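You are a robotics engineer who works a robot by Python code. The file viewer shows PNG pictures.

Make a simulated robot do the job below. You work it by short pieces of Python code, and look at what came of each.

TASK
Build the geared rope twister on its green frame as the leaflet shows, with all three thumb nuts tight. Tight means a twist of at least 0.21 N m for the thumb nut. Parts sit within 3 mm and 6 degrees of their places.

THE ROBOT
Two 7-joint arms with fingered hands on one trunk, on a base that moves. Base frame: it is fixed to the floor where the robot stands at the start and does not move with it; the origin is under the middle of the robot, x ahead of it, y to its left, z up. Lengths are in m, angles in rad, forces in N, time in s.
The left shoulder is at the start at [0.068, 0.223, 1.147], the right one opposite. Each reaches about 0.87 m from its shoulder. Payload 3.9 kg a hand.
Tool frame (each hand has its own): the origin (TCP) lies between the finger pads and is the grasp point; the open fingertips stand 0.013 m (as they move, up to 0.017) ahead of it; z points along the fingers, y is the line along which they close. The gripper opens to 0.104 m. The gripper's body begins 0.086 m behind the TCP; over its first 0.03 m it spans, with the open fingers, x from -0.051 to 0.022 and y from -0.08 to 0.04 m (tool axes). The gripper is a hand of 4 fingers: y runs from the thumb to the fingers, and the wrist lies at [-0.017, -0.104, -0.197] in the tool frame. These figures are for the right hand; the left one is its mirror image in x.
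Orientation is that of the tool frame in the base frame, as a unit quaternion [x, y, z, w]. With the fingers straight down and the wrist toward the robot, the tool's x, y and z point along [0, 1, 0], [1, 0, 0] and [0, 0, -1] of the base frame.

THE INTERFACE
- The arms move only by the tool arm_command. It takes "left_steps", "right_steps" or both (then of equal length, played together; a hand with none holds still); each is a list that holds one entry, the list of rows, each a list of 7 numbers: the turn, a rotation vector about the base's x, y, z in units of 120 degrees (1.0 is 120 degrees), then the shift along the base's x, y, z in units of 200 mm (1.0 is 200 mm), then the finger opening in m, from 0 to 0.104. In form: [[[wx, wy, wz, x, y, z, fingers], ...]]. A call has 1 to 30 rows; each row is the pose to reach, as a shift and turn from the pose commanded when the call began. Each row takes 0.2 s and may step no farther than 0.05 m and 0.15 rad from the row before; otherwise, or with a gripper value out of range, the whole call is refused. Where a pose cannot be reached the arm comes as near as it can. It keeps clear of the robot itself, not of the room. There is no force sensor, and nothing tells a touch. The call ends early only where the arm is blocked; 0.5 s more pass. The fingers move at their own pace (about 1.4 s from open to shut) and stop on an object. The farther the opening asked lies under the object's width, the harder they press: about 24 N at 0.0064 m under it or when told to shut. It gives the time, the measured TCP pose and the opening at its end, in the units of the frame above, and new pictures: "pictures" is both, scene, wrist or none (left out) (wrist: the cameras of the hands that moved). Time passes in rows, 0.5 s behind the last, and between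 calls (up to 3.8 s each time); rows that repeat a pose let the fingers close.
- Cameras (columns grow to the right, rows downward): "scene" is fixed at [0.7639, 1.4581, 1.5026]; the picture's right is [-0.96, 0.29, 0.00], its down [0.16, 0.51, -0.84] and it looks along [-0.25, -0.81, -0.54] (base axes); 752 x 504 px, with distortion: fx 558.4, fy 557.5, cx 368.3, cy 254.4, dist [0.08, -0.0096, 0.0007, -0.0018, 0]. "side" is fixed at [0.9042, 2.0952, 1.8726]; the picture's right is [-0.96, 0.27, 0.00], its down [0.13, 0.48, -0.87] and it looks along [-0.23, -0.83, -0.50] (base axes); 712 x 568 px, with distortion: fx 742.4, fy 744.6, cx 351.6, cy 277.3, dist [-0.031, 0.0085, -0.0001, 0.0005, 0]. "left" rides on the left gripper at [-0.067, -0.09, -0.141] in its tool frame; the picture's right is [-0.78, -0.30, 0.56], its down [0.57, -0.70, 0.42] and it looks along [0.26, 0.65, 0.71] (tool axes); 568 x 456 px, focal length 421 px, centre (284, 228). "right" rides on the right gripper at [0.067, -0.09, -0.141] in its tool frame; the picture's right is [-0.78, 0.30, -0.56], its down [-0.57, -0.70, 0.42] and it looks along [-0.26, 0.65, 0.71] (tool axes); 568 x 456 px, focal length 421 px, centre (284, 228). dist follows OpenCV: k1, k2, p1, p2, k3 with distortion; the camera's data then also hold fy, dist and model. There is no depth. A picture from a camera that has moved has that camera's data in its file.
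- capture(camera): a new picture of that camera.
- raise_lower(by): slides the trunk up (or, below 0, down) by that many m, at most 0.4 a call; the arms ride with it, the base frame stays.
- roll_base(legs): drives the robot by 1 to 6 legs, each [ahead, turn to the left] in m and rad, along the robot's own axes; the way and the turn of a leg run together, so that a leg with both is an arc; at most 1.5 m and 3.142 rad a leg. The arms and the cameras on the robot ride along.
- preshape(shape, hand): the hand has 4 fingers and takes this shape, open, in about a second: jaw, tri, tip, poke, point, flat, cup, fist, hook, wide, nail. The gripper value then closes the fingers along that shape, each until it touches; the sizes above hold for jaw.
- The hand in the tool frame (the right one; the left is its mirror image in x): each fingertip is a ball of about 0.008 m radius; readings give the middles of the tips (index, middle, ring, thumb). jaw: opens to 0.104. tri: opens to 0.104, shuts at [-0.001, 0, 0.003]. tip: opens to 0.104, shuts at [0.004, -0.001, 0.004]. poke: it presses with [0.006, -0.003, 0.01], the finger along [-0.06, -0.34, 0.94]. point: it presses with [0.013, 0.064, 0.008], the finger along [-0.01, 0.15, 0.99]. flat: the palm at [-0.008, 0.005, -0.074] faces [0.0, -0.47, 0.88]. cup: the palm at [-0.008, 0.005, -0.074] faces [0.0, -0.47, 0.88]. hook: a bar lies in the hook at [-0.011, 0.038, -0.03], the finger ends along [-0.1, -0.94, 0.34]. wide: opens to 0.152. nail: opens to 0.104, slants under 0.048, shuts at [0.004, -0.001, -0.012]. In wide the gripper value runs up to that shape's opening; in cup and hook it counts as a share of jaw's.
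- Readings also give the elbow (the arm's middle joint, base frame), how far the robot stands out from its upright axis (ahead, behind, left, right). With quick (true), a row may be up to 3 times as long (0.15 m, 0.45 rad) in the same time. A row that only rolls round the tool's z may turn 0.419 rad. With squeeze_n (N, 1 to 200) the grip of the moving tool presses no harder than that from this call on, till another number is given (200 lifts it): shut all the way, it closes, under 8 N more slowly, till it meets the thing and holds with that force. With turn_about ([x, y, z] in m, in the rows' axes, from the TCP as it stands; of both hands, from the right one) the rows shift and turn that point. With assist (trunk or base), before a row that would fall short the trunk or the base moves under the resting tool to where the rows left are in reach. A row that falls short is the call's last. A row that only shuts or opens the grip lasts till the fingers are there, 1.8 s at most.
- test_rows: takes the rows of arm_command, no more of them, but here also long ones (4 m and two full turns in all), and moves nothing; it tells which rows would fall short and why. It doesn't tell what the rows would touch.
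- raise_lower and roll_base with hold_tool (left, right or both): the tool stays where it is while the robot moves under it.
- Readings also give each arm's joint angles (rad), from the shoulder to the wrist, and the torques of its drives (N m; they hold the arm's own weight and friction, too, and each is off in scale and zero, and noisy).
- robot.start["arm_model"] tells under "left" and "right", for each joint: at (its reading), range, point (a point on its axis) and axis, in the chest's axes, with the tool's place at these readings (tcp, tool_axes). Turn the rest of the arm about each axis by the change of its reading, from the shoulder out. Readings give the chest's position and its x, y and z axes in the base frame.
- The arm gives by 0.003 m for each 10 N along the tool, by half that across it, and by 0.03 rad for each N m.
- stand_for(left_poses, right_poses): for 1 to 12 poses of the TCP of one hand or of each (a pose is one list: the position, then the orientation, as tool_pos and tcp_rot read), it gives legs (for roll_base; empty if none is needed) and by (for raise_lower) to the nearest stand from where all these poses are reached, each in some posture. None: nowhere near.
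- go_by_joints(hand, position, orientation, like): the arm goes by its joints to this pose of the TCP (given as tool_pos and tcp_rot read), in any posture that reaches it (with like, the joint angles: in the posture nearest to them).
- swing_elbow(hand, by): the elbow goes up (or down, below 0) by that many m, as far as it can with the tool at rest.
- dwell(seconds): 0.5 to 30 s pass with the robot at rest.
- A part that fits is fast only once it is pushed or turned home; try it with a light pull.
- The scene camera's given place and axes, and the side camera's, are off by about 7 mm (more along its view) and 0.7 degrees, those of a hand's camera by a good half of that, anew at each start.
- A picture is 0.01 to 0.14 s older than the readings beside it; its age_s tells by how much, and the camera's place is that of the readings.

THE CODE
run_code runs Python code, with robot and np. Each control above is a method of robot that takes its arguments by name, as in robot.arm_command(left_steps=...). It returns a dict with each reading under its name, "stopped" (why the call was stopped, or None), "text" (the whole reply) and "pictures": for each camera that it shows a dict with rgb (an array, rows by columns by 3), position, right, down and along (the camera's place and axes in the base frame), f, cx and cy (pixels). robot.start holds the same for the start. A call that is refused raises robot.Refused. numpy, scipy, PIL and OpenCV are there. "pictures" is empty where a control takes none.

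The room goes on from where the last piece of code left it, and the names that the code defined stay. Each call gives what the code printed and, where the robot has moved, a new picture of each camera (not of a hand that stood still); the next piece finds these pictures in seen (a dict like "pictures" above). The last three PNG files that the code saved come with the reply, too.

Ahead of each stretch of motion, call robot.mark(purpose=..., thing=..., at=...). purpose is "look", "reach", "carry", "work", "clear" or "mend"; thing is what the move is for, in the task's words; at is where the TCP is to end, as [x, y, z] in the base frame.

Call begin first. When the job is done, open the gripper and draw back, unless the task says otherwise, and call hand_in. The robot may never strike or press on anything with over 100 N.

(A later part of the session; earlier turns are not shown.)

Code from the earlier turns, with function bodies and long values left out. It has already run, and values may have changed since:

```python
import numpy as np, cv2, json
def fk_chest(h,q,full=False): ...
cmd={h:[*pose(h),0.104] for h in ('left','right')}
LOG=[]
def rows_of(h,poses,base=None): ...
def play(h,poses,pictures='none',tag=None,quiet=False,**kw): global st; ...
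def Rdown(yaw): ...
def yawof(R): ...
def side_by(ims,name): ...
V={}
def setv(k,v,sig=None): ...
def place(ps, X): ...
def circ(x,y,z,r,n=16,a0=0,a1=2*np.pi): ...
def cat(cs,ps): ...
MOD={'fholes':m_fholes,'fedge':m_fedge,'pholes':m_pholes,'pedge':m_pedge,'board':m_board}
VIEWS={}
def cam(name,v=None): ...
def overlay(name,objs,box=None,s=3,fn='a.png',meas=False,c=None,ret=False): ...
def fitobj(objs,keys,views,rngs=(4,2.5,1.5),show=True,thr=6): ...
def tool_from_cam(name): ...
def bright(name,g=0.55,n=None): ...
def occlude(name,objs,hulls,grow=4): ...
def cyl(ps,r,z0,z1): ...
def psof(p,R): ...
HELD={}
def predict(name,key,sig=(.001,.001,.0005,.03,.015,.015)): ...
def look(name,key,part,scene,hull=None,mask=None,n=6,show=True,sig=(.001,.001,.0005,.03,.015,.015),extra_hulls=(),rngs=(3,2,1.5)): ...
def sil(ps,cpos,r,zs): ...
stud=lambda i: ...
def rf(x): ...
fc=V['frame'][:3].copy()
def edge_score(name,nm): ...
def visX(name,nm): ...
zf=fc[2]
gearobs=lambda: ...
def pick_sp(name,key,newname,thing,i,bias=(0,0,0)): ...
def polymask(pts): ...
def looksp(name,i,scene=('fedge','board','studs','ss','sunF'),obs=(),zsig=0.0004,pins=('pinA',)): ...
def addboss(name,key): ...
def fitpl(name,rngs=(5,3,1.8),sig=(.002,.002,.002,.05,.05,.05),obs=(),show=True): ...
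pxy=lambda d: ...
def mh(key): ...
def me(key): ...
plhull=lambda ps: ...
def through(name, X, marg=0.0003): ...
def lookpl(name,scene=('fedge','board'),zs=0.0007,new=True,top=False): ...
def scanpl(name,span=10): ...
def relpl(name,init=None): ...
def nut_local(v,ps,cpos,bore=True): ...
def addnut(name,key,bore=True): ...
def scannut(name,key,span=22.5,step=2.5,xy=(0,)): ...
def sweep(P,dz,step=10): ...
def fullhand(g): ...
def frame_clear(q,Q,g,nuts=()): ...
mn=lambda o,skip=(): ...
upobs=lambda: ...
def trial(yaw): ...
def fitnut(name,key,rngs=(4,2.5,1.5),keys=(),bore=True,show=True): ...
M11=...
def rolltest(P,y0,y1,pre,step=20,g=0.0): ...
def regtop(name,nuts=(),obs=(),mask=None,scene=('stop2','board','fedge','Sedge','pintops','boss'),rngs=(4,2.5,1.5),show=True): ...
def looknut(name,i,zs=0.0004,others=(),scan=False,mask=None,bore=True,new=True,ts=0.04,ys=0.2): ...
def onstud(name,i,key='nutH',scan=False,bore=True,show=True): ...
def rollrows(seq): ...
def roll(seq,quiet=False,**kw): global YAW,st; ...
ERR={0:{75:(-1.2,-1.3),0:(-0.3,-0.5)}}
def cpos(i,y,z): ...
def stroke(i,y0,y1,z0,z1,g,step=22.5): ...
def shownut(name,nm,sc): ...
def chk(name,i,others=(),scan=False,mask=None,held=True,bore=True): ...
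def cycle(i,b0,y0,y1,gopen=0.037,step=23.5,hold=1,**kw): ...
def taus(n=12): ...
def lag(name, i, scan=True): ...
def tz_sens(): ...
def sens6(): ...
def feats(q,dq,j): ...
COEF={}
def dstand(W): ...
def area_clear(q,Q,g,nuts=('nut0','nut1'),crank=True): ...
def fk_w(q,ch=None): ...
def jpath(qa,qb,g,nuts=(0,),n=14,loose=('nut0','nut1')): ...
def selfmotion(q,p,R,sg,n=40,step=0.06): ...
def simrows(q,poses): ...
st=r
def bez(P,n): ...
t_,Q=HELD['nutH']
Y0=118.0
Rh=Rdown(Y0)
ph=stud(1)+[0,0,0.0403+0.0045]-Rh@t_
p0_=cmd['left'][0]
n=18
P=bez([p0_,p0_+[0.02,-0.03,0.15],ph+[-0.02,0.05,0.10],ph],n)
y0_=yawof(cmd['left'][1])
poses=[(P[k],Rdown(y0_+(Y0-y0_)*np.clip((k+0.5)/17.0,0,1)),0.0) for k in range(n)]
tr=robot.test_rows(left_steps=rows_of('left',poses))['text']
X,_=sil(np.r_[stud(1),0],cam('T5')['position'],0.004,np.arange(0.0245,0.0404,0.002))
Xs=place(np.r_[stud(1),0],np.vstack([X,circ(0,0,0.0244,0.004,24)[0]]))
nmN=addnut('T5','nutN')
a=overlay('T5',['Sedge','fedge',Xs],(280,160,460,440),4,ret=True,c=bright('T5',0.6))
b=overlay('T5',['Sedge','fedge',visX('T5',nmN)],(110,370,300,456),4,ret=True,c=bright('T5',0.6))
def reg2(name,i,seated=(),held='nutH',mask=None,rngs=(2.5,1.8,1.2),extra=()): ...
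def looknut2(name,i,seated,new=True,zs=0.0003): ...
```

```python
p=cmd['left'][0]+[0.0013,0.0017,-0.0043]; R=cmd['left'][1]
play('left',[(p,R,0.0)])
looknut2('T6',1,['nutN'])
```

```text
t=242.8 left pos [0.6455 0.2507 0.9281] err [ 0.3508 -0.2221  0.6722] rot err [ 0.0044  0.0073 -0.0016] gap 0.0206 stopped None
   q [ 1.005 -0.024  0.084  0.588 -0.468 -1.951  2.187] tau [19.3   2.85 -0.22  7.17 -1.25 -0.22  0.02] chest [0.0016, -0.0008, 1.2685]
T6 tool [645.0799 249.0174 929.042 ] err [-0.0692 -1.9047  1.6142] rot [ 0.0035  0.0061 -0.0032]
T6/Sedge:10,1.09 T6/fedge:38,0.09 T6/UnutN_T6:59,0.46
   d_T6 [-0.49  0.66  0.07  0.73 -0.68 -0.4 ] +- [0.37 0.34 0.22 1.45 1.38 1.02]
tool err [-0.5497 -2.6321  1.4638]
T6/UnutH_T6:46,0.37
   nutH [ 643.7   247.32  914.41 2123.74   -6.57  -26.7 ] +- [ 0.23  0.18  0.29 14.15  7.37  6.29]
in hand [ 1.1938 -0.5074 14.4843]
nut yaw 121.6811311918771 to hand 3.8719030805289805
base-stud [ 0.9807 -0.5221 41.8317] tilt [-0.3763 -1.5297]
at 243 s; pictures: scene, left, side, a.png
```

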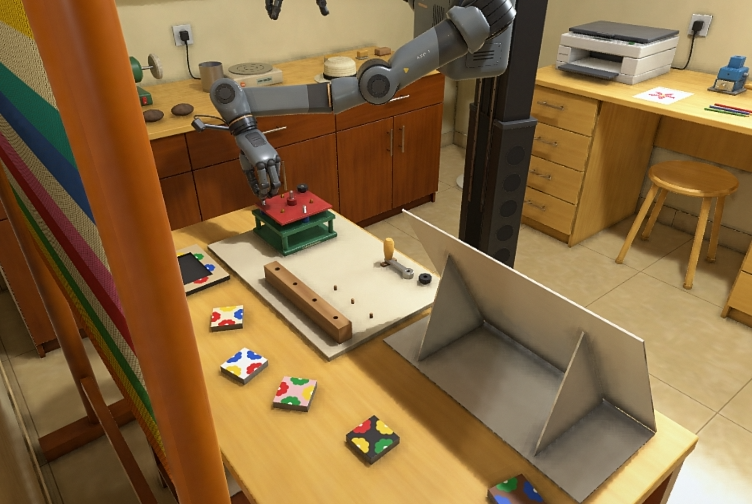

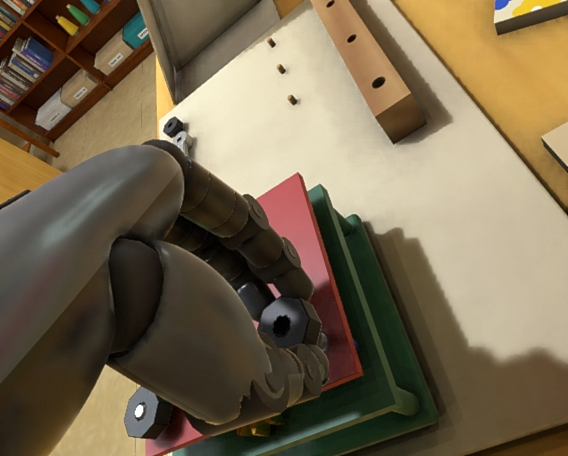

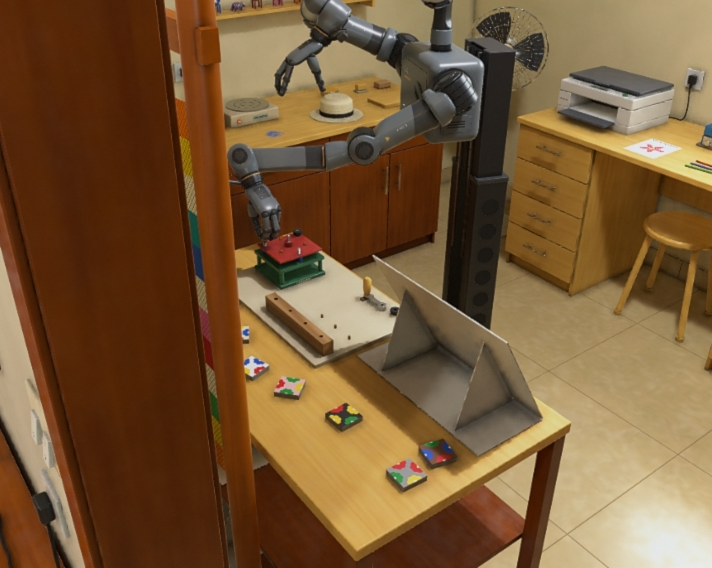

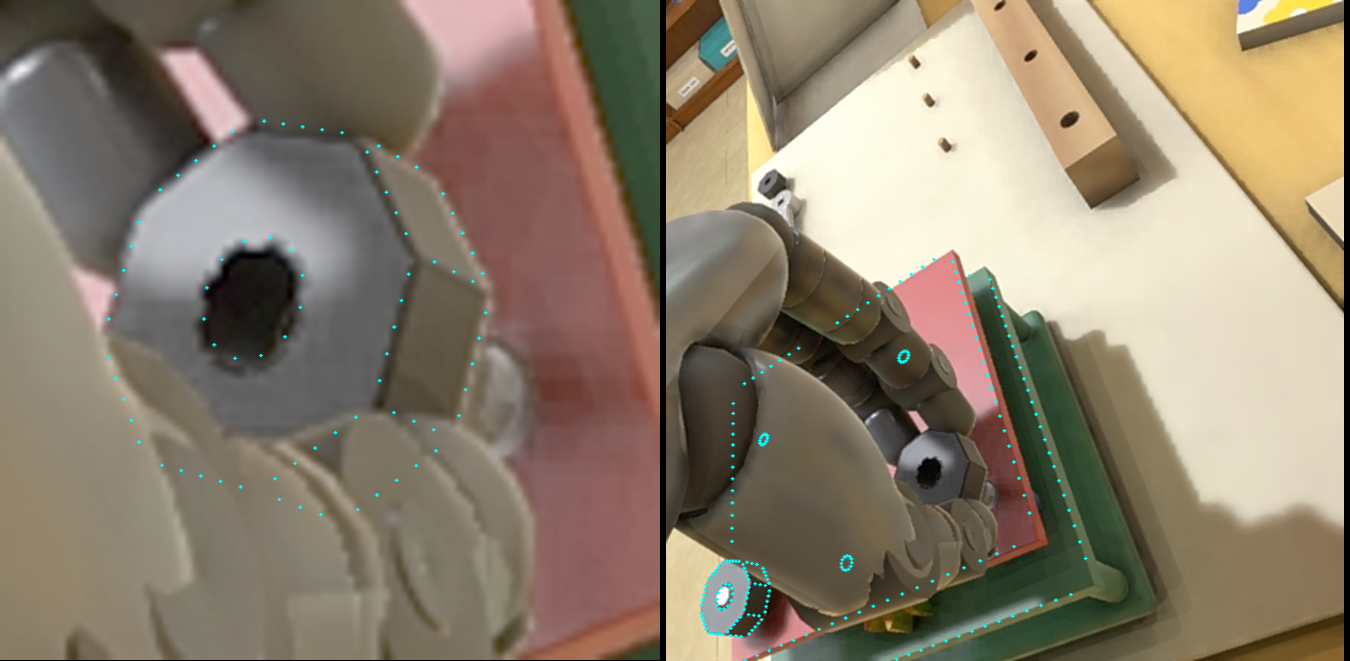

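```python
def refit(name,i,key='nutH',zs=0.0005,ts=0.02):
    w=VIEWS[name]; best=[]
    v0=V[key].copy(); p,R=tool_from_cam(name); v0[4:]=psof(p,R@np.diag([1,-1,-1.]))[4:]
    for dx in np.arange(-0.0015,0.0016,0.0005):
        for dy in np.arange(-0.0015,0.0016,0.0005):
            for a in (-3,0,3):
                V[key]=v0+[dx,dy,0,np.radians(a),0,0]; best.append((edge_score(name,addnut(name,key)),V[key].copy()))
    s_,v=max(best,key=lambda b:b[0]); setv(key,v,[.002,.002,zs,.1,ts,ts]); nm=fitnut(name,key,(1.5,1.2,1.2))
    print('base-stud',(V[key][:3]-stud(i))*1000,'tilt',np.degrees(V[key][4:])); return nm
ims=[]
for n_ in ('T5','T6'):
    predict(n_,'nutH'); nm=refit(n_,1); ims.append(overlay(n_,[visX(n_,nm)],(245,280,345,380),7,ret=True,c=bright(n_,0.5)))
side_by(ims,'a.png')
```

```text
T5/UnutH_T5:44,0.29
   nutH [ 641.04  245.71  918.19 2130.57    2.85  -28.5 ] +- [ 0.35  0.27  0.45 23.4  13.98  9.36]
T5/UnutH_T5:45,0.29
   nutH [ 641.03  245.72  918.2  2131.92    4.54  -28.41] +- [ 0.35  0.27  0.45 23.17 13.69  9.27]
in hand [ 1.9178 -0.6919 14.5974]
nut yaw 122.15017502672934 to hand 4.280137107824686
base-stud [-1.6903 -2.1246 45.6172] tilt [ 0.2603 -1.6279]
T6/UnutH_T6:43,0.26
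   nutH [ 643.02  246.79  914.17 2136.11   -0.03  -13.97] +- [ 0.35  0.26  0.45 22.88 13.74  9.5 ]
T6/UnutH_T6:43,0.26
   nutH [ 643.02  246.79  914.17 2135.75   -0.1   -13.93] +- [ 0.35  0.26  0.45 22.91 13.74  9.52]
in hand [ 2.0396 -0.6675 14.7249]
nut yaw 122.36928260358223 to hand 4.560054492234116
base-stud [ 0.3059 -1.0577 41.5935] tilt [-0.0055 -0.7983]
at 243 s; pictures: a.png
```

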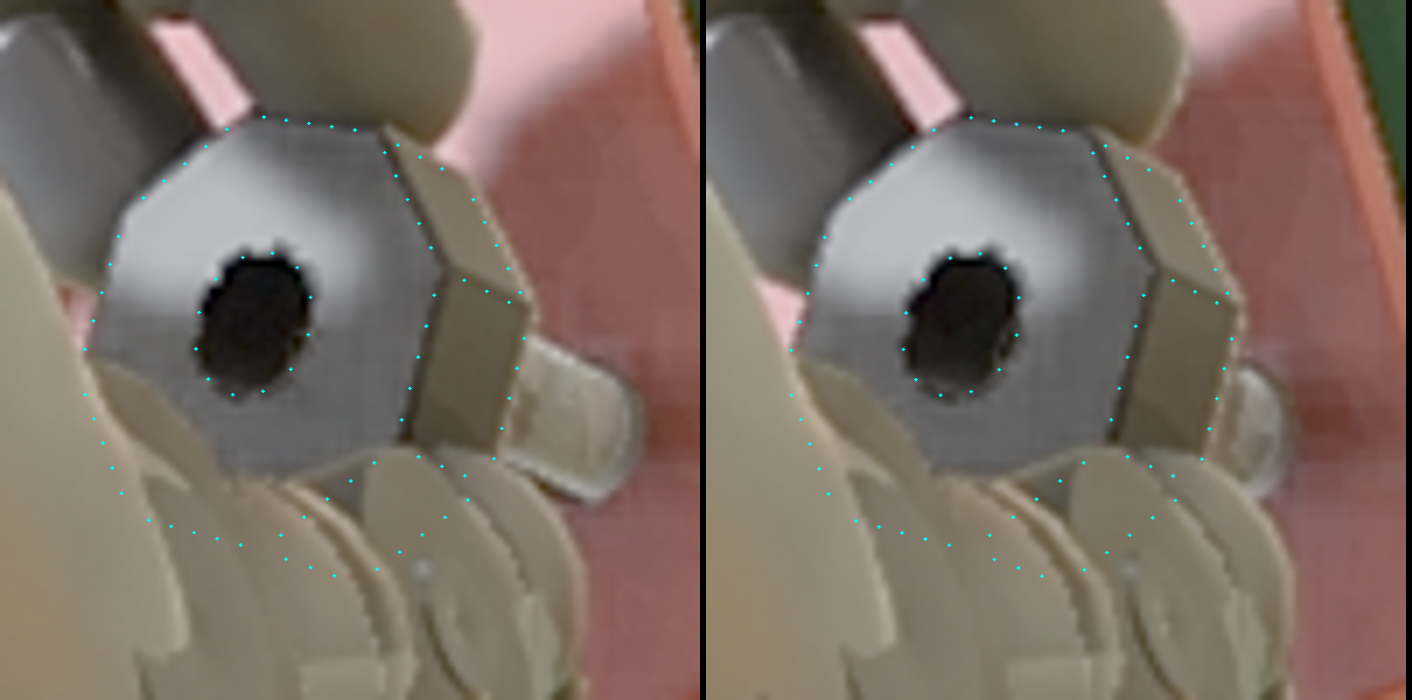

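```python
p=cmd['left'][0]+[-0.0003,0.0008,0]
play('left',[(p+[0,0,-0.0008],R,0.0),(p+[0,0,-0.003],R,0.0),(p+[0,0,-0.0055],R,0.0)])
def looknut3(name,i,seated,zs=0.001):
    look(name,'nutH',None,[],lambda ps:cyl(ps,0.014,0,0.015),M11); sc=reg2(name,i,seated); predict(name,'nutH'); nm=refit(name,i,zs=zs); shownut(name,nm,sc); print(st['left_fingertips'])
looknut3('T7',1,['nutN'])
```

```text
t=243.6 left pos [0.6451 0.2505 0.9222] err [ 0.2508 -1.2221  0.2722] rot err [ 0.0049  0.0053 -0.0016] gap 0.0203 stopped None
   q [ 1.002 -0.023  0.084  0.574 -0.464 -1.936  2.192] tau [19.89  2.61 -0.32  7.23 -1.28 -0.29  0.02] chest [0.0016, -0.0008, 1.2685]
T7 tool [643.1876 249.155  921.0701] err [-1.6616 -2.5671 -0.8578] rot [ 0.0025  0.005  -0.002 ]
T7/Sedge:25,0.38 T7/fedge:14,0.34 T7/UnutN_T7:71,0.34
   d_T7 [-0.36 -0.08  0.15 -0.81 -0.15 -1.21] +- [0.34 0.35 0.29 1.54 1.4  1.16]
tool err [-2.0296 -2.328  -0.6839]
T7/UnutH_T7:44,0.29
   nutH [ 641.09  247.96  906.29 2134.72    5.29  -10.68] +- [ 0.53  0.35  0.71 22.48 14.1   9.79]
T7/UnutH_T7:44,0.27
   nutH [ 641.08  247.97  906.28 2134.66    5.5   -10.48] +- [ 0.53  0.35  0.71 22.48 14.1   9.79]
in hand [ 2.1448 -0.5223 14.9648]
nut yaw 122.30705249856005 to hand 4.502945803128924
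base-stud [-1.6334  0.1244 33.7069] tilt [ 0.3149 -0.6005]
[[-0.0081, 0.0143, 0.0039], [0.0109, 0.0173, 0.0031], [0.0298, -0.005, -0.0636], [-0.0006, -0.0196, 0.0036]]
at 244 s; pictures: scene, left, side, a.png
```

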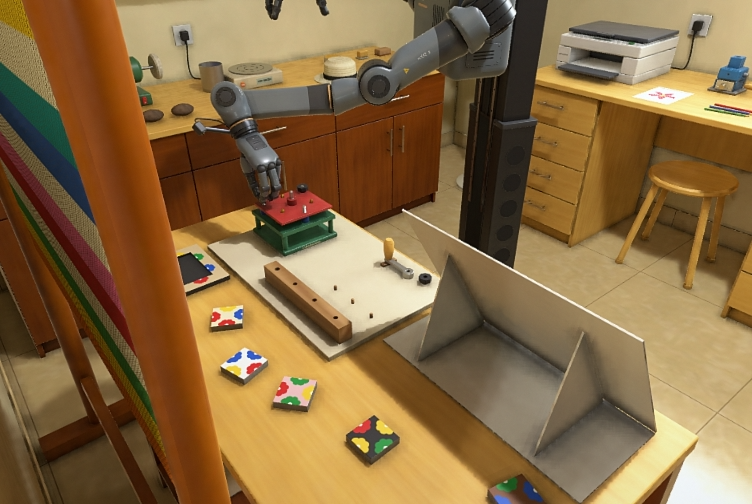

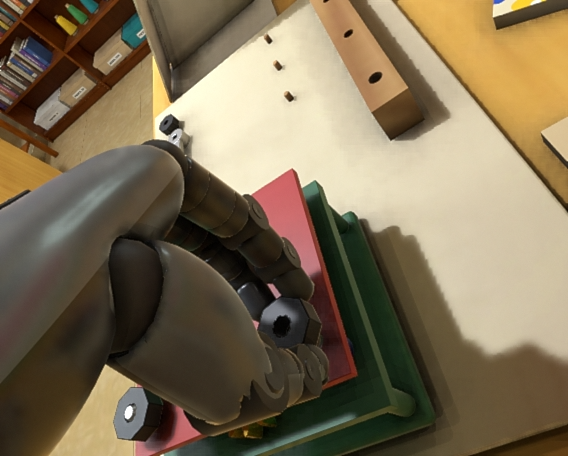

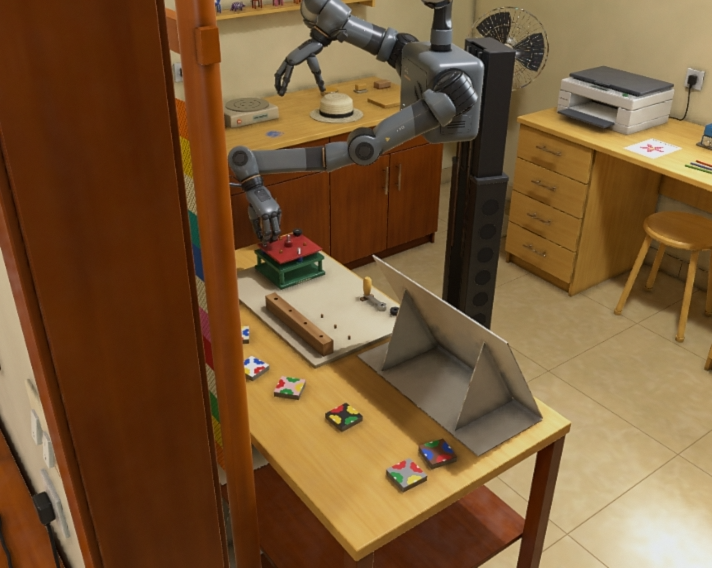

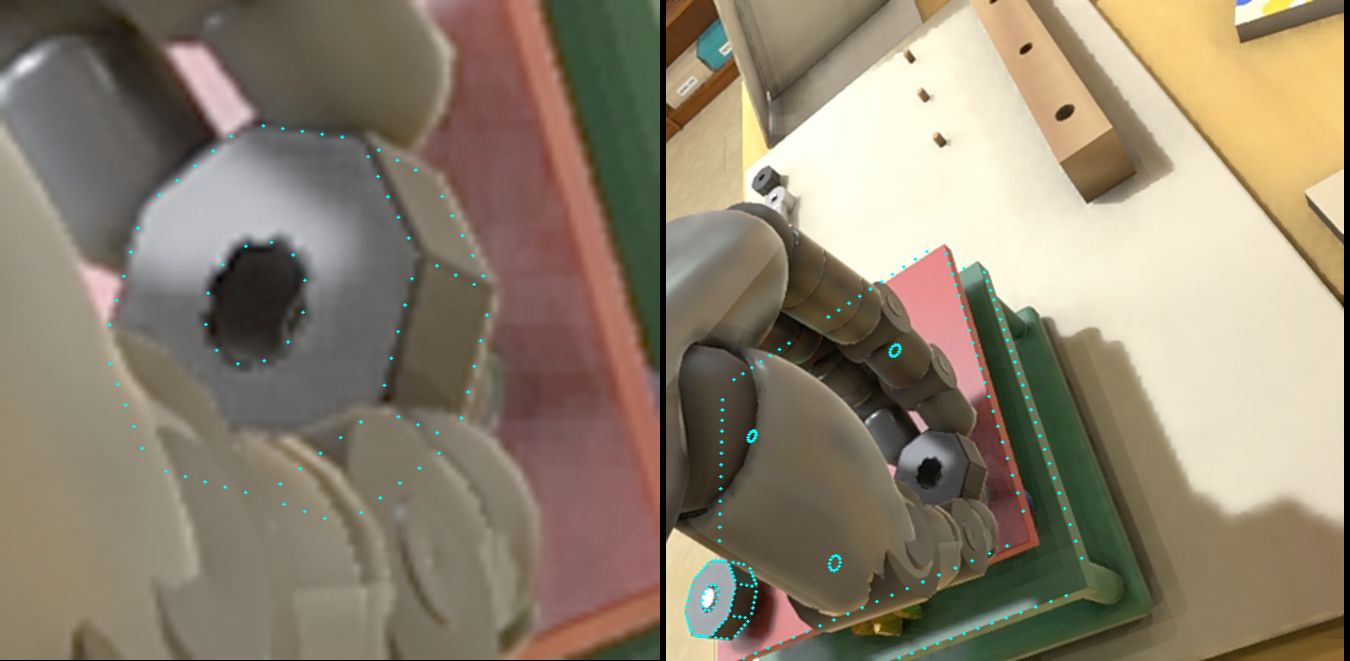

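```python
YAW=118.0; print(yawof(cmd['left'][1]))
inh=np.array([0.0018,-0.0005,0.0147]); ERR[1]={118:(-1.0,-2.3),60:(-1.0,-1.3),0:(-0.5,-0.5),-105:(-0.5,-0.5)}
robot.mark(purpose='work',thing='second thumb nut',at=[float(x) for x in stud(1)+[0,0,0.039]])
seq=[(cpos(1,118,z_),118.0,0.0) for z_ in (0.9190,0.9165,0.9147)]+stroke(1,118,5,0.9147,0.9144,0.0,19)
print(robot.test_rows(left_steps=rollrows(seq+stroke(1,5,-105,0.9144,0.914,0.0,19)))['text'])
roll(seq)
def chk2(name,i,seated,scan=True):
    look(name,'nutH',None,[],lambda ps:cyl(ps,0.014,0,0.015),M11); sc=regtop(name,['nutH']+list(seated),rngs=(6,3,1.5),show=False); predict(name,'nutH'); sc=reg2(name,None,seated); predict(name,'nutH')
    nm=onstud(name,i,scan=scan); shownut(name,nm,sc); print(st['left_fingertips'])
chk2('T8',1,['nutN'])
```

```text
118.00000000000001
every row is in reach
left fingertips at the last pose, as now bent (base frame): [[0.63, 0.237, 0.91], [0.647, 0.229, 0.911], [0.671, 0.245, 0.978], [0.646, 0.267, 0.911]]
t=245.9 left pos [0.6439 0.2462 0.9157] err [-0.0146 -0.461   1.3   ] rot err [ 0.0058 -0.0026 -0.0038] gap 0.0196 stopped None
   q [ 0.367  0.428 -0.312  1.641  0.209 -1.269  0.525] tau [11.84  3.95  5.35  5.91 -0.83  0.2  -0.11] chest [0.0013, -0.0004, 1.266]
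T8 tool [644.4412 247.7156 916.5149] err [0.5265 1.0546 2.1149] rot [ 0.0066 -0.002  -0.0034]
tool err [-0.323  -0.4867  1.5711]
T8/fedge:15,0.12 T8/pintops:6,0.84 T8/Sedge:11,0.69
   d_T8 [ 1.23  0.36  0.1   1.38 -1.92  1.84] +- [0.33 0.35 0.44 1.63 1.62 1.58]
tool err [-0.2789  0.0744  0.8987]
T8/UnutH_T8:48,0.45
   nutH [642.62 247.97 902.18 232.73   0.61  -7.88] +- [ 0.21  0.17  0.35 13.42  7.21  8.18]
in hand [ 1.2639 -0.9212 13.127 ]
nut yaw 13.334283427913661 to hand 8.459049906680612
T8 base [-0.1   0.13 29.6 ] tilt [ 0.  -0.5]
[[-0.0075, 0.0138, 0.003], [0.0114, 0.0165, 0.0044], [0.0298, -0.005, -0.0636], [0.0002, -0.0197, 0.0028]]
at 246 s; pictures: scene, left, side, a.png
```

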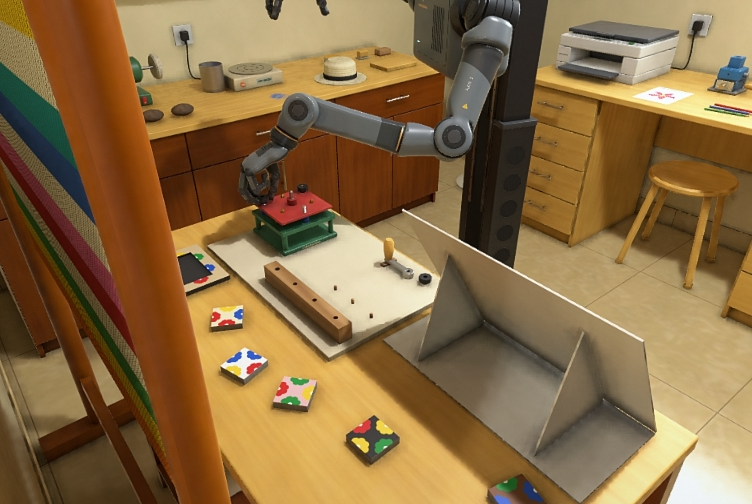

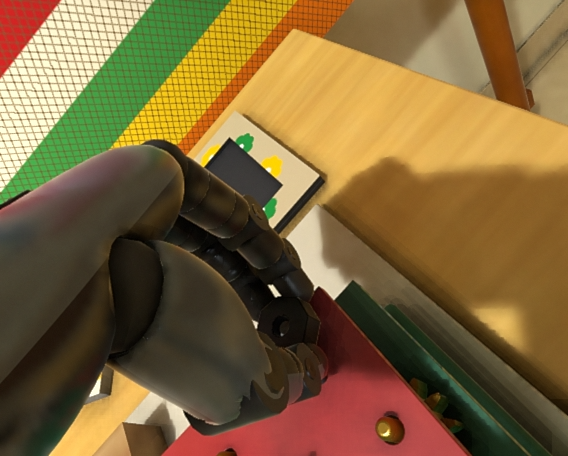

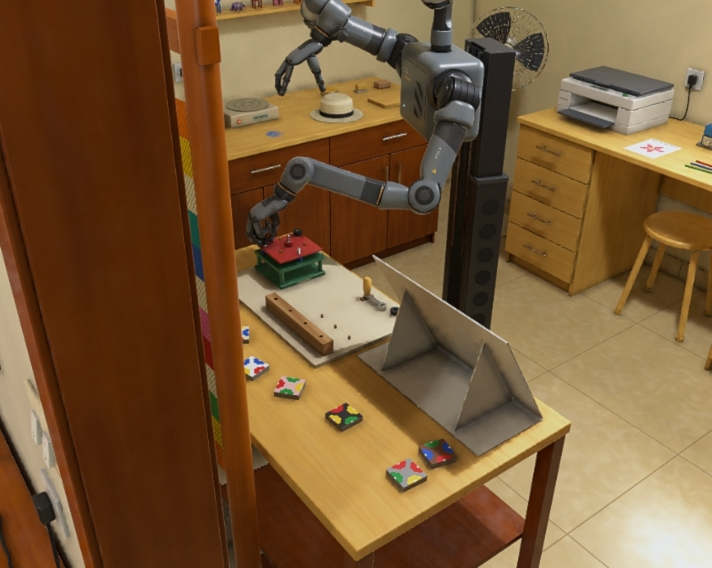

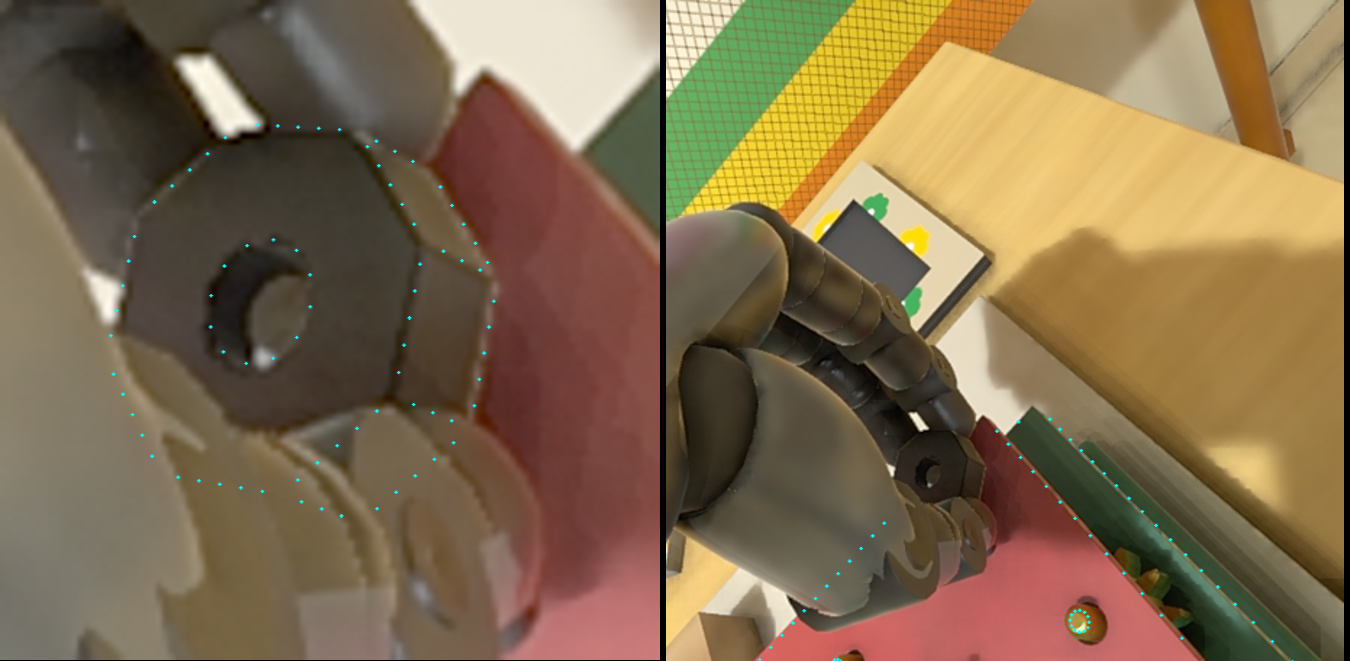

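```python
inh=np.array([0.0013,-0.0005,0.0147])
roll(stroke(1,5,-105,0.9144,0.9141,0.0,22))
chk2('T9',1,['nutN'])
```

```text
t=247.4 left pos [0.6392 0.2474 0.9147] err [-2.6329 -0.7974  0.6   ] rot err [-0.0042 -0.0015 -0.0011] gap 0.0201 stopped None
   q [ 0.97   0.548 -0.457  0.744  1.456 -1.674 -1.67 ] tau [18.96  5.46  4.43  4.55 -0.11  0.36 -0.1 ] chest [-0.0012, 0.0003, 1.2671]
T9 tool [640.7656 246.8257 916.5891] err [-1.0672 -1.3718  2.4891] rot [-0.0044  0.0003 -0.0005]
tool err [-2.375  -0.8359  1.3862]
T9/Sedge:28,0.45 T9/pintops:28,0.63 T9/UnutN_T9:81,0.62
   d_T9 [ 1.19 -0.1   1.08  1.57 -2.99  3.19] +- [0.26 0.3  0.18 1.39 1.36 1.07]
tool err [-2.0895 -1.0837  0.6568]
T9/UnutH_T9:48,0.41
   nutH [  641.95   247.57   901.22 -1618.01    -0.3    -13.27] +- [ 0.13  0.23  0.35 14.02  8.23  7.8 ]
in hand [ 2.0511 -1.0414 13.5295]
nut yaw -92.70528067652174 to hand 12.21297116586986
T9 base [-0.77 -0.27 28.64] tilt [-0.  -0.8]
[[-0.0084, 0.014, 0.0043], [0.0102, 0.0166, 0.0029], [0.0298, -0.005, -0.0636], [0.0, -0.0202, 0.0014]]
at 247 s; pictures: scene, left, side, a.png
```

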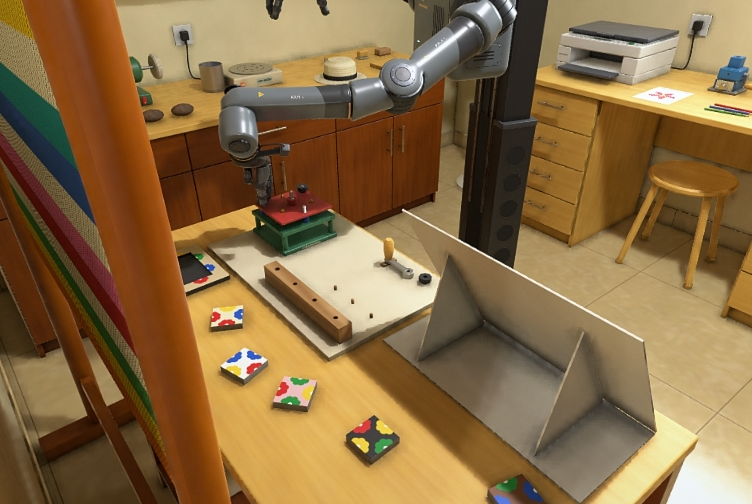

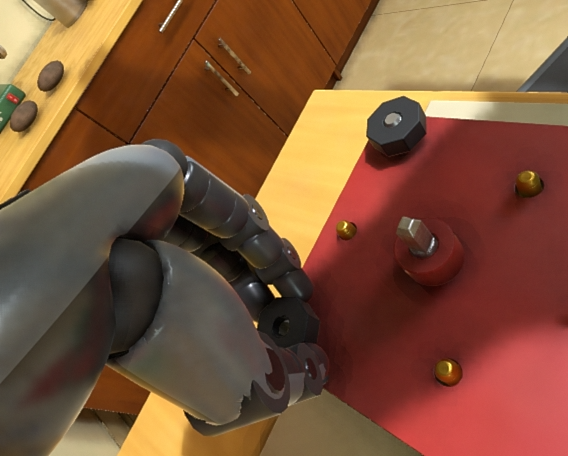

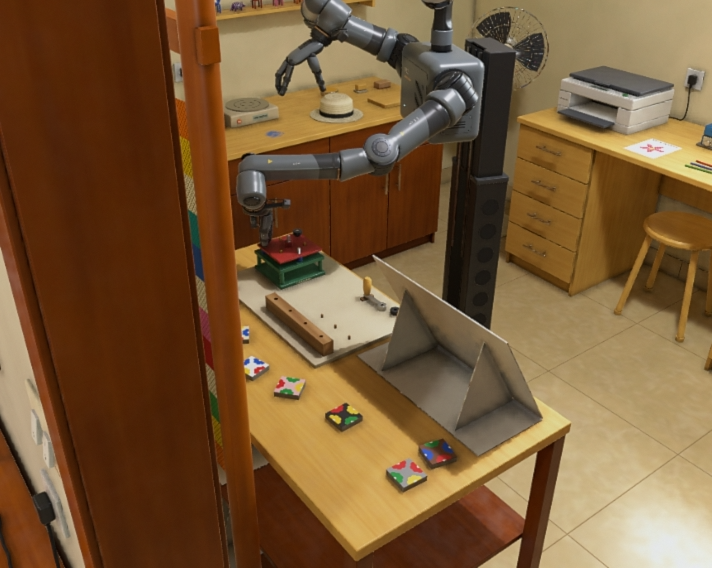

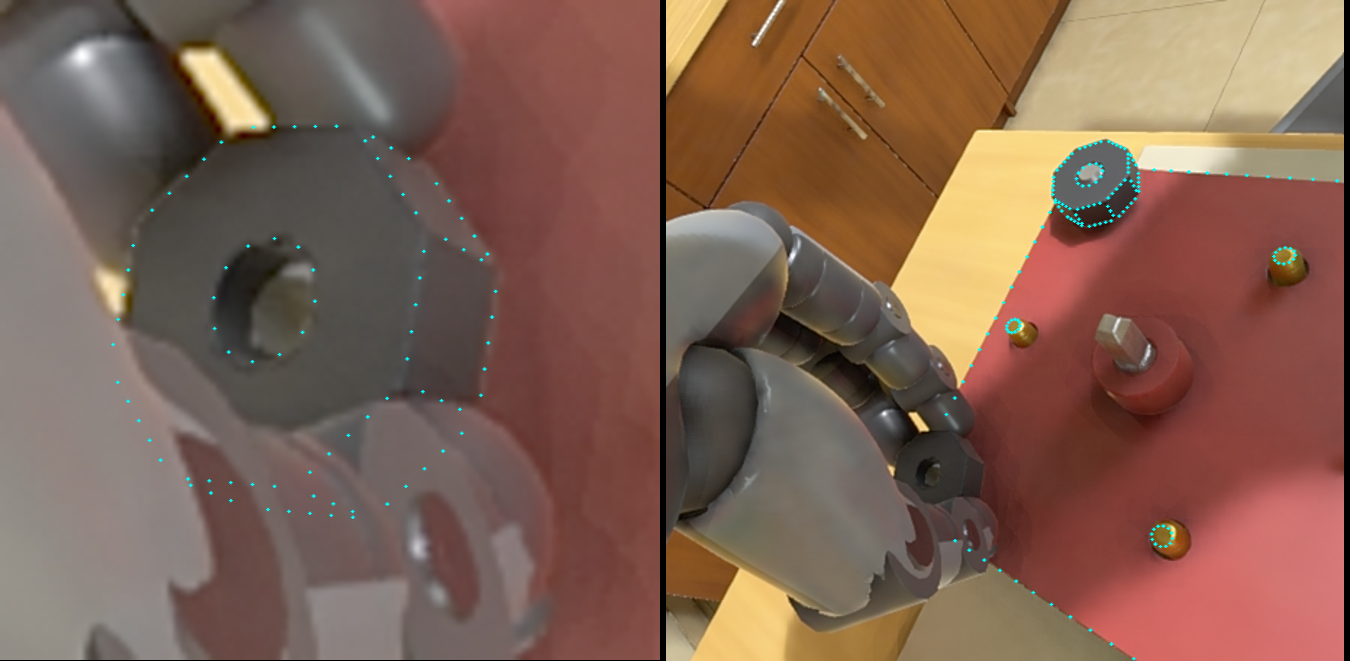

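```python
inh=np.array([0.0008,-0.0002,0.0147]); ERR[1]={122:(-1.0,-2.3),60:(-1.0,-1.3),0:(-0.4,-0.3),-50:(-0.8,-0.5),-105:(-1.7,-1.0)}
print(robot.test_rows(left_steps=rollrows(stroke(1,YAW,122,0.9141,0.915,0.037,23.5)))['text'])
cycle(1,0.0278,122,-105)
chk2('U1',1,['nutN'])
```

```text
every row is in reach
left fingertips at the last pose, as now bent (base frame): [[0.643, 0.266, 0.911], [0.626, 0.258, 0.912], [0.621, 0.23, 0.979], [0.655, 0.233, 0.913]]
t=254.6 left pos [0.6409 0.2471 0.9145] err [-2.6935 -1.7578  0.2103] rot err [ 0.0003  0.002  -0.0011] gap 0.0195 stopped None
   q [ 0.997  0.557 -0.517  0.709  1.506 -1.655 -1.684] tau [20.66  5.13  4.94  4.6  -0.12  1.21 -0.31] chest [-0.001, -0.0001, 1.267]
U1 tool [641.9213 246.4964 914.9949] err [-1.6722 -2.3614  0.7052] rot [-0.0025  0.0025 -0.0027]
tool err [-2.8008 -1.7987  0.259 ]
U1/Sedge:28,0.45 U1/pintops:26,0.81 U1/UnutN_U1:82,0.50
   d_U1 [ 0.82 -0.2   0.61  1.52 -1.92  3.04] +- [0.26 0.3  0.18 1.41 1.39 1.11]
tool err [-2.4328 -2.0771 -0.4274]
U1/UnutH_U1:50,0.40
   nutH [  642.12   247.64   900.31 -1521.67    -2.44   -11.48] +- [ 0.13  0.23  0.33 10.51  7.84  7.68]
in hand [ 0.7634 -1.1008 13.5456]
nut yaw -87.18517320250363 to hand 17.842957975478825
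U1 base [-0.6  -0.2  27.73] tilt [-0.1 -0.7]
[[-0.0084, 0.014, 0.0043], [0.0108, 0.0146, 0.0027], [0.0298, -0.005, -0.0636], [-0.0015, -0.0196, 0.0024]]
at 255 s; pictures: scene, side, a.png
```

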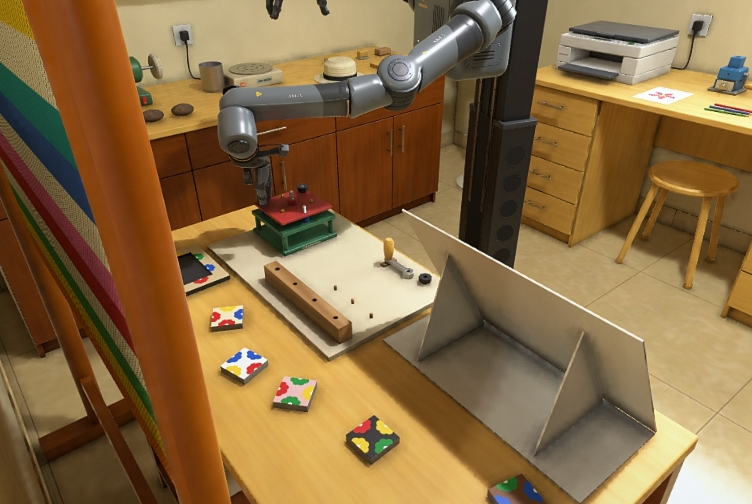

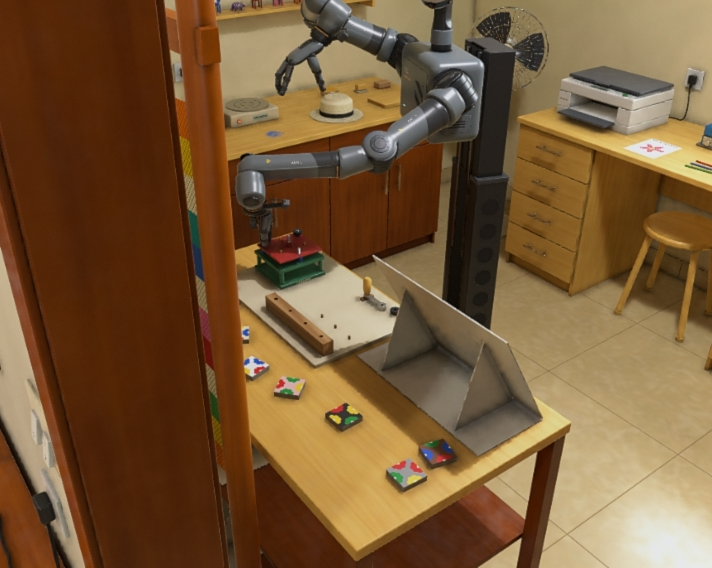

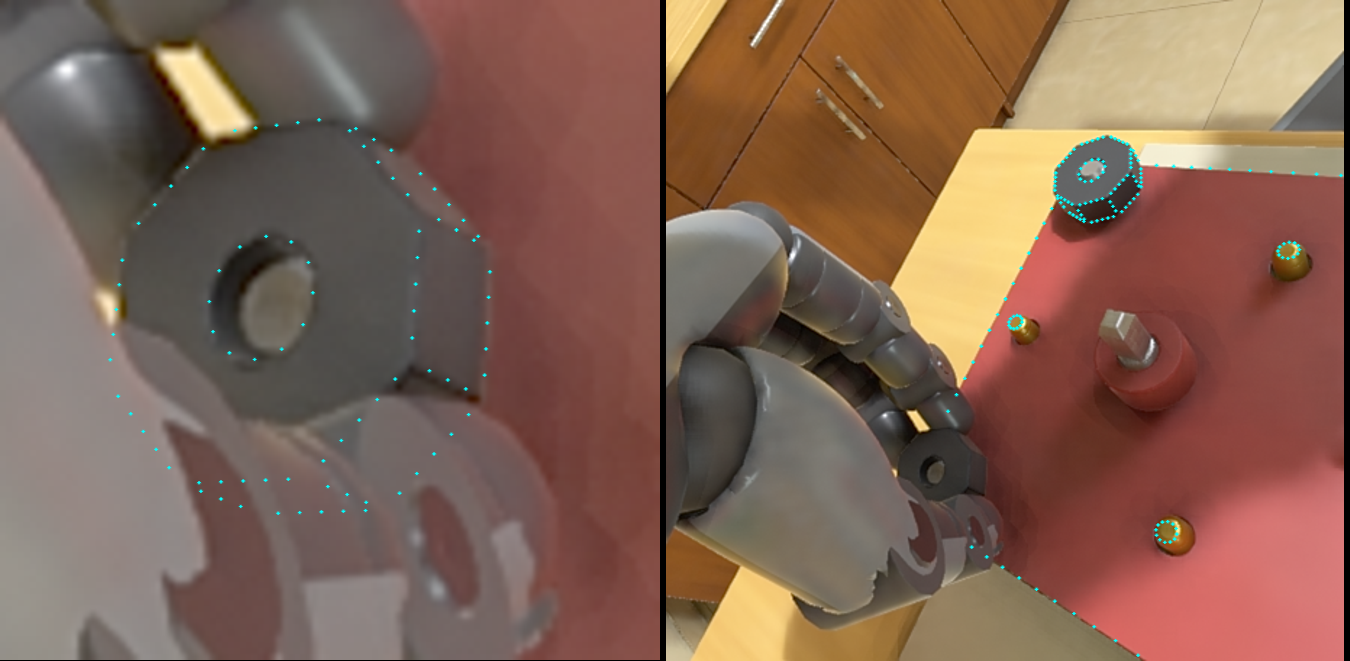

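```python
def twist(r=None,Fz=0):
    r=r or st; q=np.array(r['left_joint angles']); tau=np.array(r['left_joint torques'])
    res=np.array([tau[j]-np.array(feats(q,None,j)+[1,0])@COEF[j] for j in (4,5,6)])
    pp,RR,pts,axs=fk_chest('left',q,True); pn=pp+RR@np.array([0,0,0.004]); S=np.c_[np.cross(axs,pn-pts),axs][4:]
    x=np.linalg.solve(S[:,[0,1,5]],res); return 'res',res.round(2),'Fx,Fy,Tz',x.round(2)
for h,tag,c,r in LOG[-16:]: print(r['time'],round(yawof(c[1])),twist(r))
ERR[1]={122:(-1.0,-2.3),60:(-1.0,-1.3),0:(-0.4,-0.3),-50:(-0.2,-0.2),-105:(-0.1,0.0)}
cycle(1,0.0270,122,-105); print(twist())
chk2('U2',1,['nutN'])
```

```text
221.0 -15 ('res', array([-0.03, -0.01,  0.  ]), 'Fx,Fy,Tz', array([ 0.35, -0.01,  0.  ]))
221.8 -45 ('res', array([0.1 , 0.03, 0.03]), 'Fx,Fy,Tz', array([-1.83, -0.45, -0.02]))
223.2 -75 ('res', array([-0.1 , -0.2 , -0.07]), 'Fx,Fy,Tz', array([-0.51,  0.84, -0.08]))
224.0 -90 ('res', array([-0.18, -0.25, -0.19]), 'Fx,Fy,Tz', array([-0.3 ,  0.71, -0.24]))
225.2 -102 ('res', array([-0.05,  0.31, -0.34]), 'Fx,Fy,Tz', array([ 1.9 , -1.58, -0.34]))
227.5 -114 ('res', array([-0.14,  0.11, -0.41]), 'Fx,Fy,Tz', array([ 1.43, -0.88, -0.44]))
229.7 -114 ('res', array([-0.12, -0.15, -0.01]), 'Fx,Fy,Tz', array([-0.28,  0.77, -0.03]))
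234.7 -16 ('res', array([-0.11,  0.03,  0.02]), 'Fx,Fy,Tz', array([-0.18,  0.49,  0.05]))
237.0 -19 ('res', array([-0.07, -0.1 ,  0.  ]), 'Fx,Fy,Tz', array([-0.63,  0.14,  0.01]))
237.9 -19 ('res', array([ 0.05, -0.14, -0.04]), 'Fx,Fy,Tz', array([-0.4 , -0.36, -0.07]))
242.2 118 ('res', array([ 0.08, -0.16, -0.04]), 'Fx,Fy,Tz', array([-0.77, -0.31, -0.01]))
242.8 118 ('res', array([ 0.02, -0.01,  0.01]), 'Fx,Fy,Tz', array([-0.02, -0.14,  0.02]))
243.6 118 ('res', array([-0.01, -0.08,  0.01]), 'Fx,Fy,Tz', array([-0.29,  0.12,  0.02]))
245.9 5 ('res', array([ 0.29, -0.5 , -0.12]), 'Fx,Fy,Tz', array([-3.22, -0.36, -0.1 ]))
247.4 -105 ('res', array([-0.41,  0.34, -0.11]), 'Fx,Fy,Tz', array([ 2.01,  1.49, -0.03]))
254.6 -105 ('res', array([-0.42,  1.21, -0.32]), 'Fx,Fy,Tz', array([ 6.03,  1.02, -0.1 ]))
t=261.9 left pos [0.6401 0.2468 0.9128] err [-1.8935 -1.0578 -0.6897] rot err [-0.0067 -0.0052 -0.003 ] gap 0.0192 stopped None
   q [ 0.99   0.585 -0.562  0.745  1.559 -1.634 -1.674] tau [19.73  5.02  5.04  4.1   0.03  0.57 -0.12] chest [-0.0011, 0.0004, 1.2675]
('res', array([-0.27,  0.55, -0.13]), 'Fx,Fy,Tz', array([ 2.77,  0.77, -0.02]))
U2 tool [641.7108 245.75   913.5588] err [-0.2827 -2.1079  0.0691] rot [-0.0056 -0.0029 -0.0051]
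tool err [-1.8223 -1.5693 -0.0872]
U2/Sedge:27,0.39 U2/pintops:27,0.74 U2/UnutN_U2:85,0.72
   d_U2 [ 0.93 -0.59  0.35  0.82 -2.07  3.27] +- [0.26 0.29 0.16 1.4  1.39 1.1 ]
tool err [-1.5394 -1.8646 -0.7743]
U2/UnutH_U2:49,0.46
   nutH [  642.03   247.54   899.39 -1524.04    12.77   -10.29] +- [ 0.13  0.23  0.33 11.53  8.4   7.98]
in hand [ 1.1071 -1.9583 13.3216]
nut yaw -87.32086520704092 to hand 17.863423375784436
U2 base [-0.68 -0.3  26.81] tilt [ 0.7 -0.6]
[[-0.0084, 0.014, 0.0043], [0.0108, 0.0146, 0.0027], [0.0301, -0.0047, -0.0642], [-0.0007, -0.0212, 0.0036]]
at 262 s; pictures: scene, side, a.png
```

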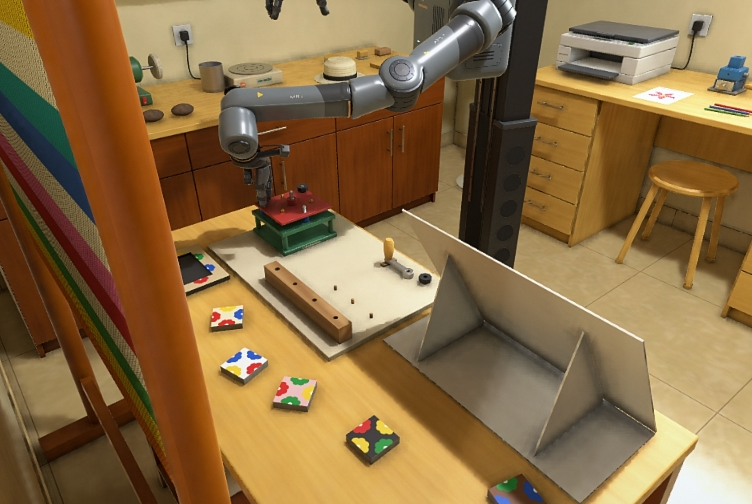

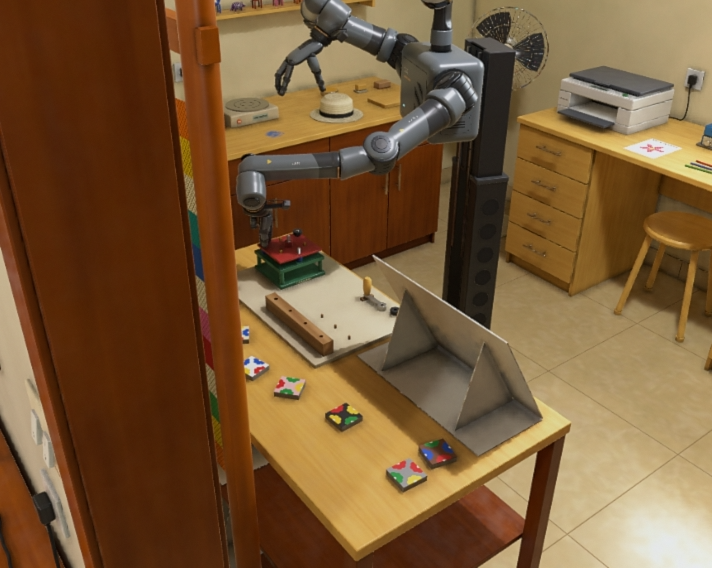

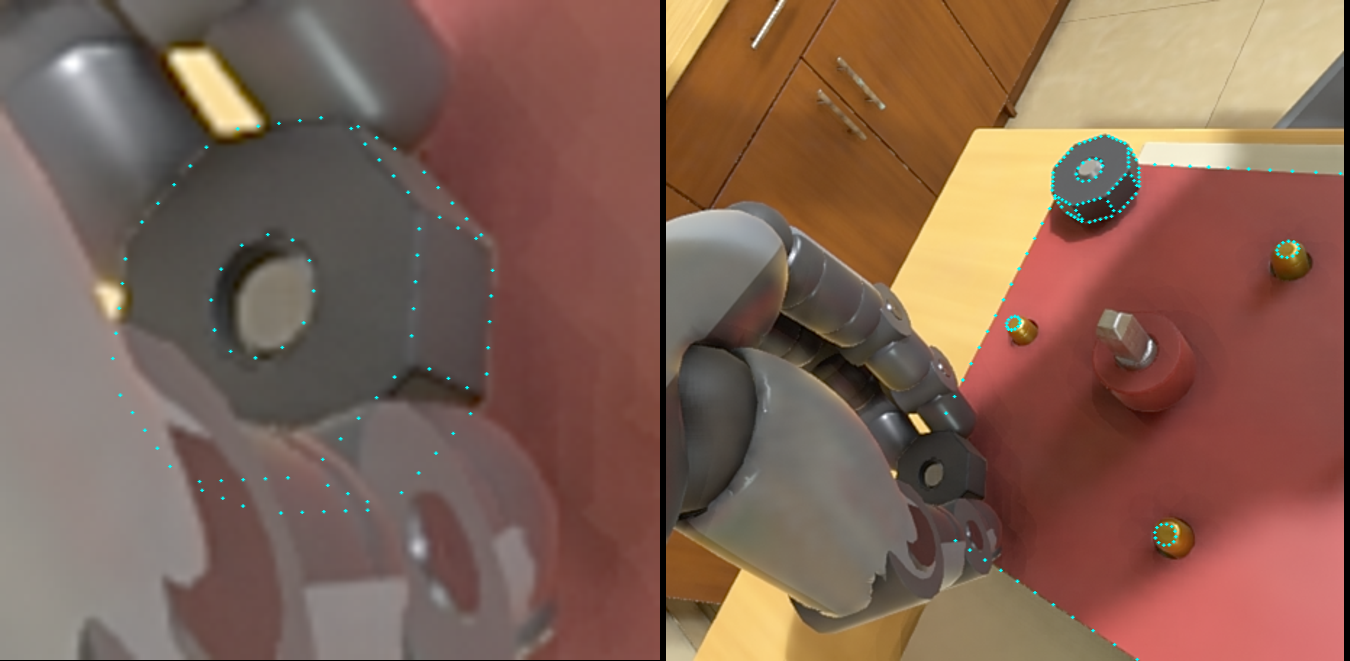

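```python
ERR[1]={122:(-1.0,-2.3),60:(-1.0,-1.3),0:(-0.6,-0.3),-50:(0.0,-0.1),-105:(0.6,0.3)}
cycle(1,0.0268,122,-105); print(twist())
cycle(1,0.0261,122,-105); print(twist())
chk2('U3',1,['nutN'])
```

```text
t=269.4 left pos [0.64   0.2491 0.9141] err [-1.2935  1.5422  0.8103] rot err [ 0.0003  0.002  -0.003 ] gap 0.0173 stopped None
   q [ 1.002  0.604 -0.618  0.747  1.606 -1.618 -1.67 ] tau [19.93  5.15  5.39  4.5   0.29  0.22 -0.1 ] chest [-0.0008, 0.0006, 1.2672]
('res', array([-0.  ,  0.2 , -0.11]), 'Fx,Fy,Tz', array([ 1.12, -0.17, -0.08]))
t=276.5 left pos [0.6399 0.2484 0.9126] err [-1.3935  0.8422  0.0103] rot err [-0.0042 -0.0015 -0.003 ] gap 0.0172 stopped None
   q [ 1.004  0.609 -0.637  0.752  1.628 -1.607 -1.67 ] tau [19.85  4.24  5.65  4.09  0.48  0.29 -0.1 ] chest [-0.0009, 0.0009, 1.2674]
('res', array([ 0.18,  0.27, -0.11]), 'Fx,Fy,Tz', array([ 1.24, -0.96, -0.08]))
U3 tool [641.468  247.1313 912.8535] err [ 0.1746 -0.4265  0.2638] rot [-0.0042 -0.004  -0.0032]
tool err [-1.8184 -0.3111  0.3737]
U3/Sedge:27,0.34 U3/pintops:22,0.73 U3/UnutN_U3:82,0.57
   d_U3 [ 0.86 -1.14  0.31 -0.16 -2.27  3.41] +- [0.27 0.3  0.17 1.42 1.42 1.12]
tool err [-1.5953 -0.5747 -0.2531]
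U3/UnutH_U3:49,0.35
   nutH [  642.07   247.61   897.98 -1519.48     2.58   -15.21] +- [ 0.13  0.23  0.33 13.32  8.02  7.77]
in hand [ 2.1133 -1.2668 14.3511]
nut yaw -87.05978943805827 to hand 18.04311393338807
U3 base [-0.64 -0.23 25.41] tilt [ 0.1 -0.9]
[[-0.0082, 0.014, 0.0036], [0.0109, 0.0158, 0.0027], [0.03, -0.005, -0.0646], [-0.0009, -0.0191, 0.0021]]
at 277 s; pictures: scene, side, a.png
```

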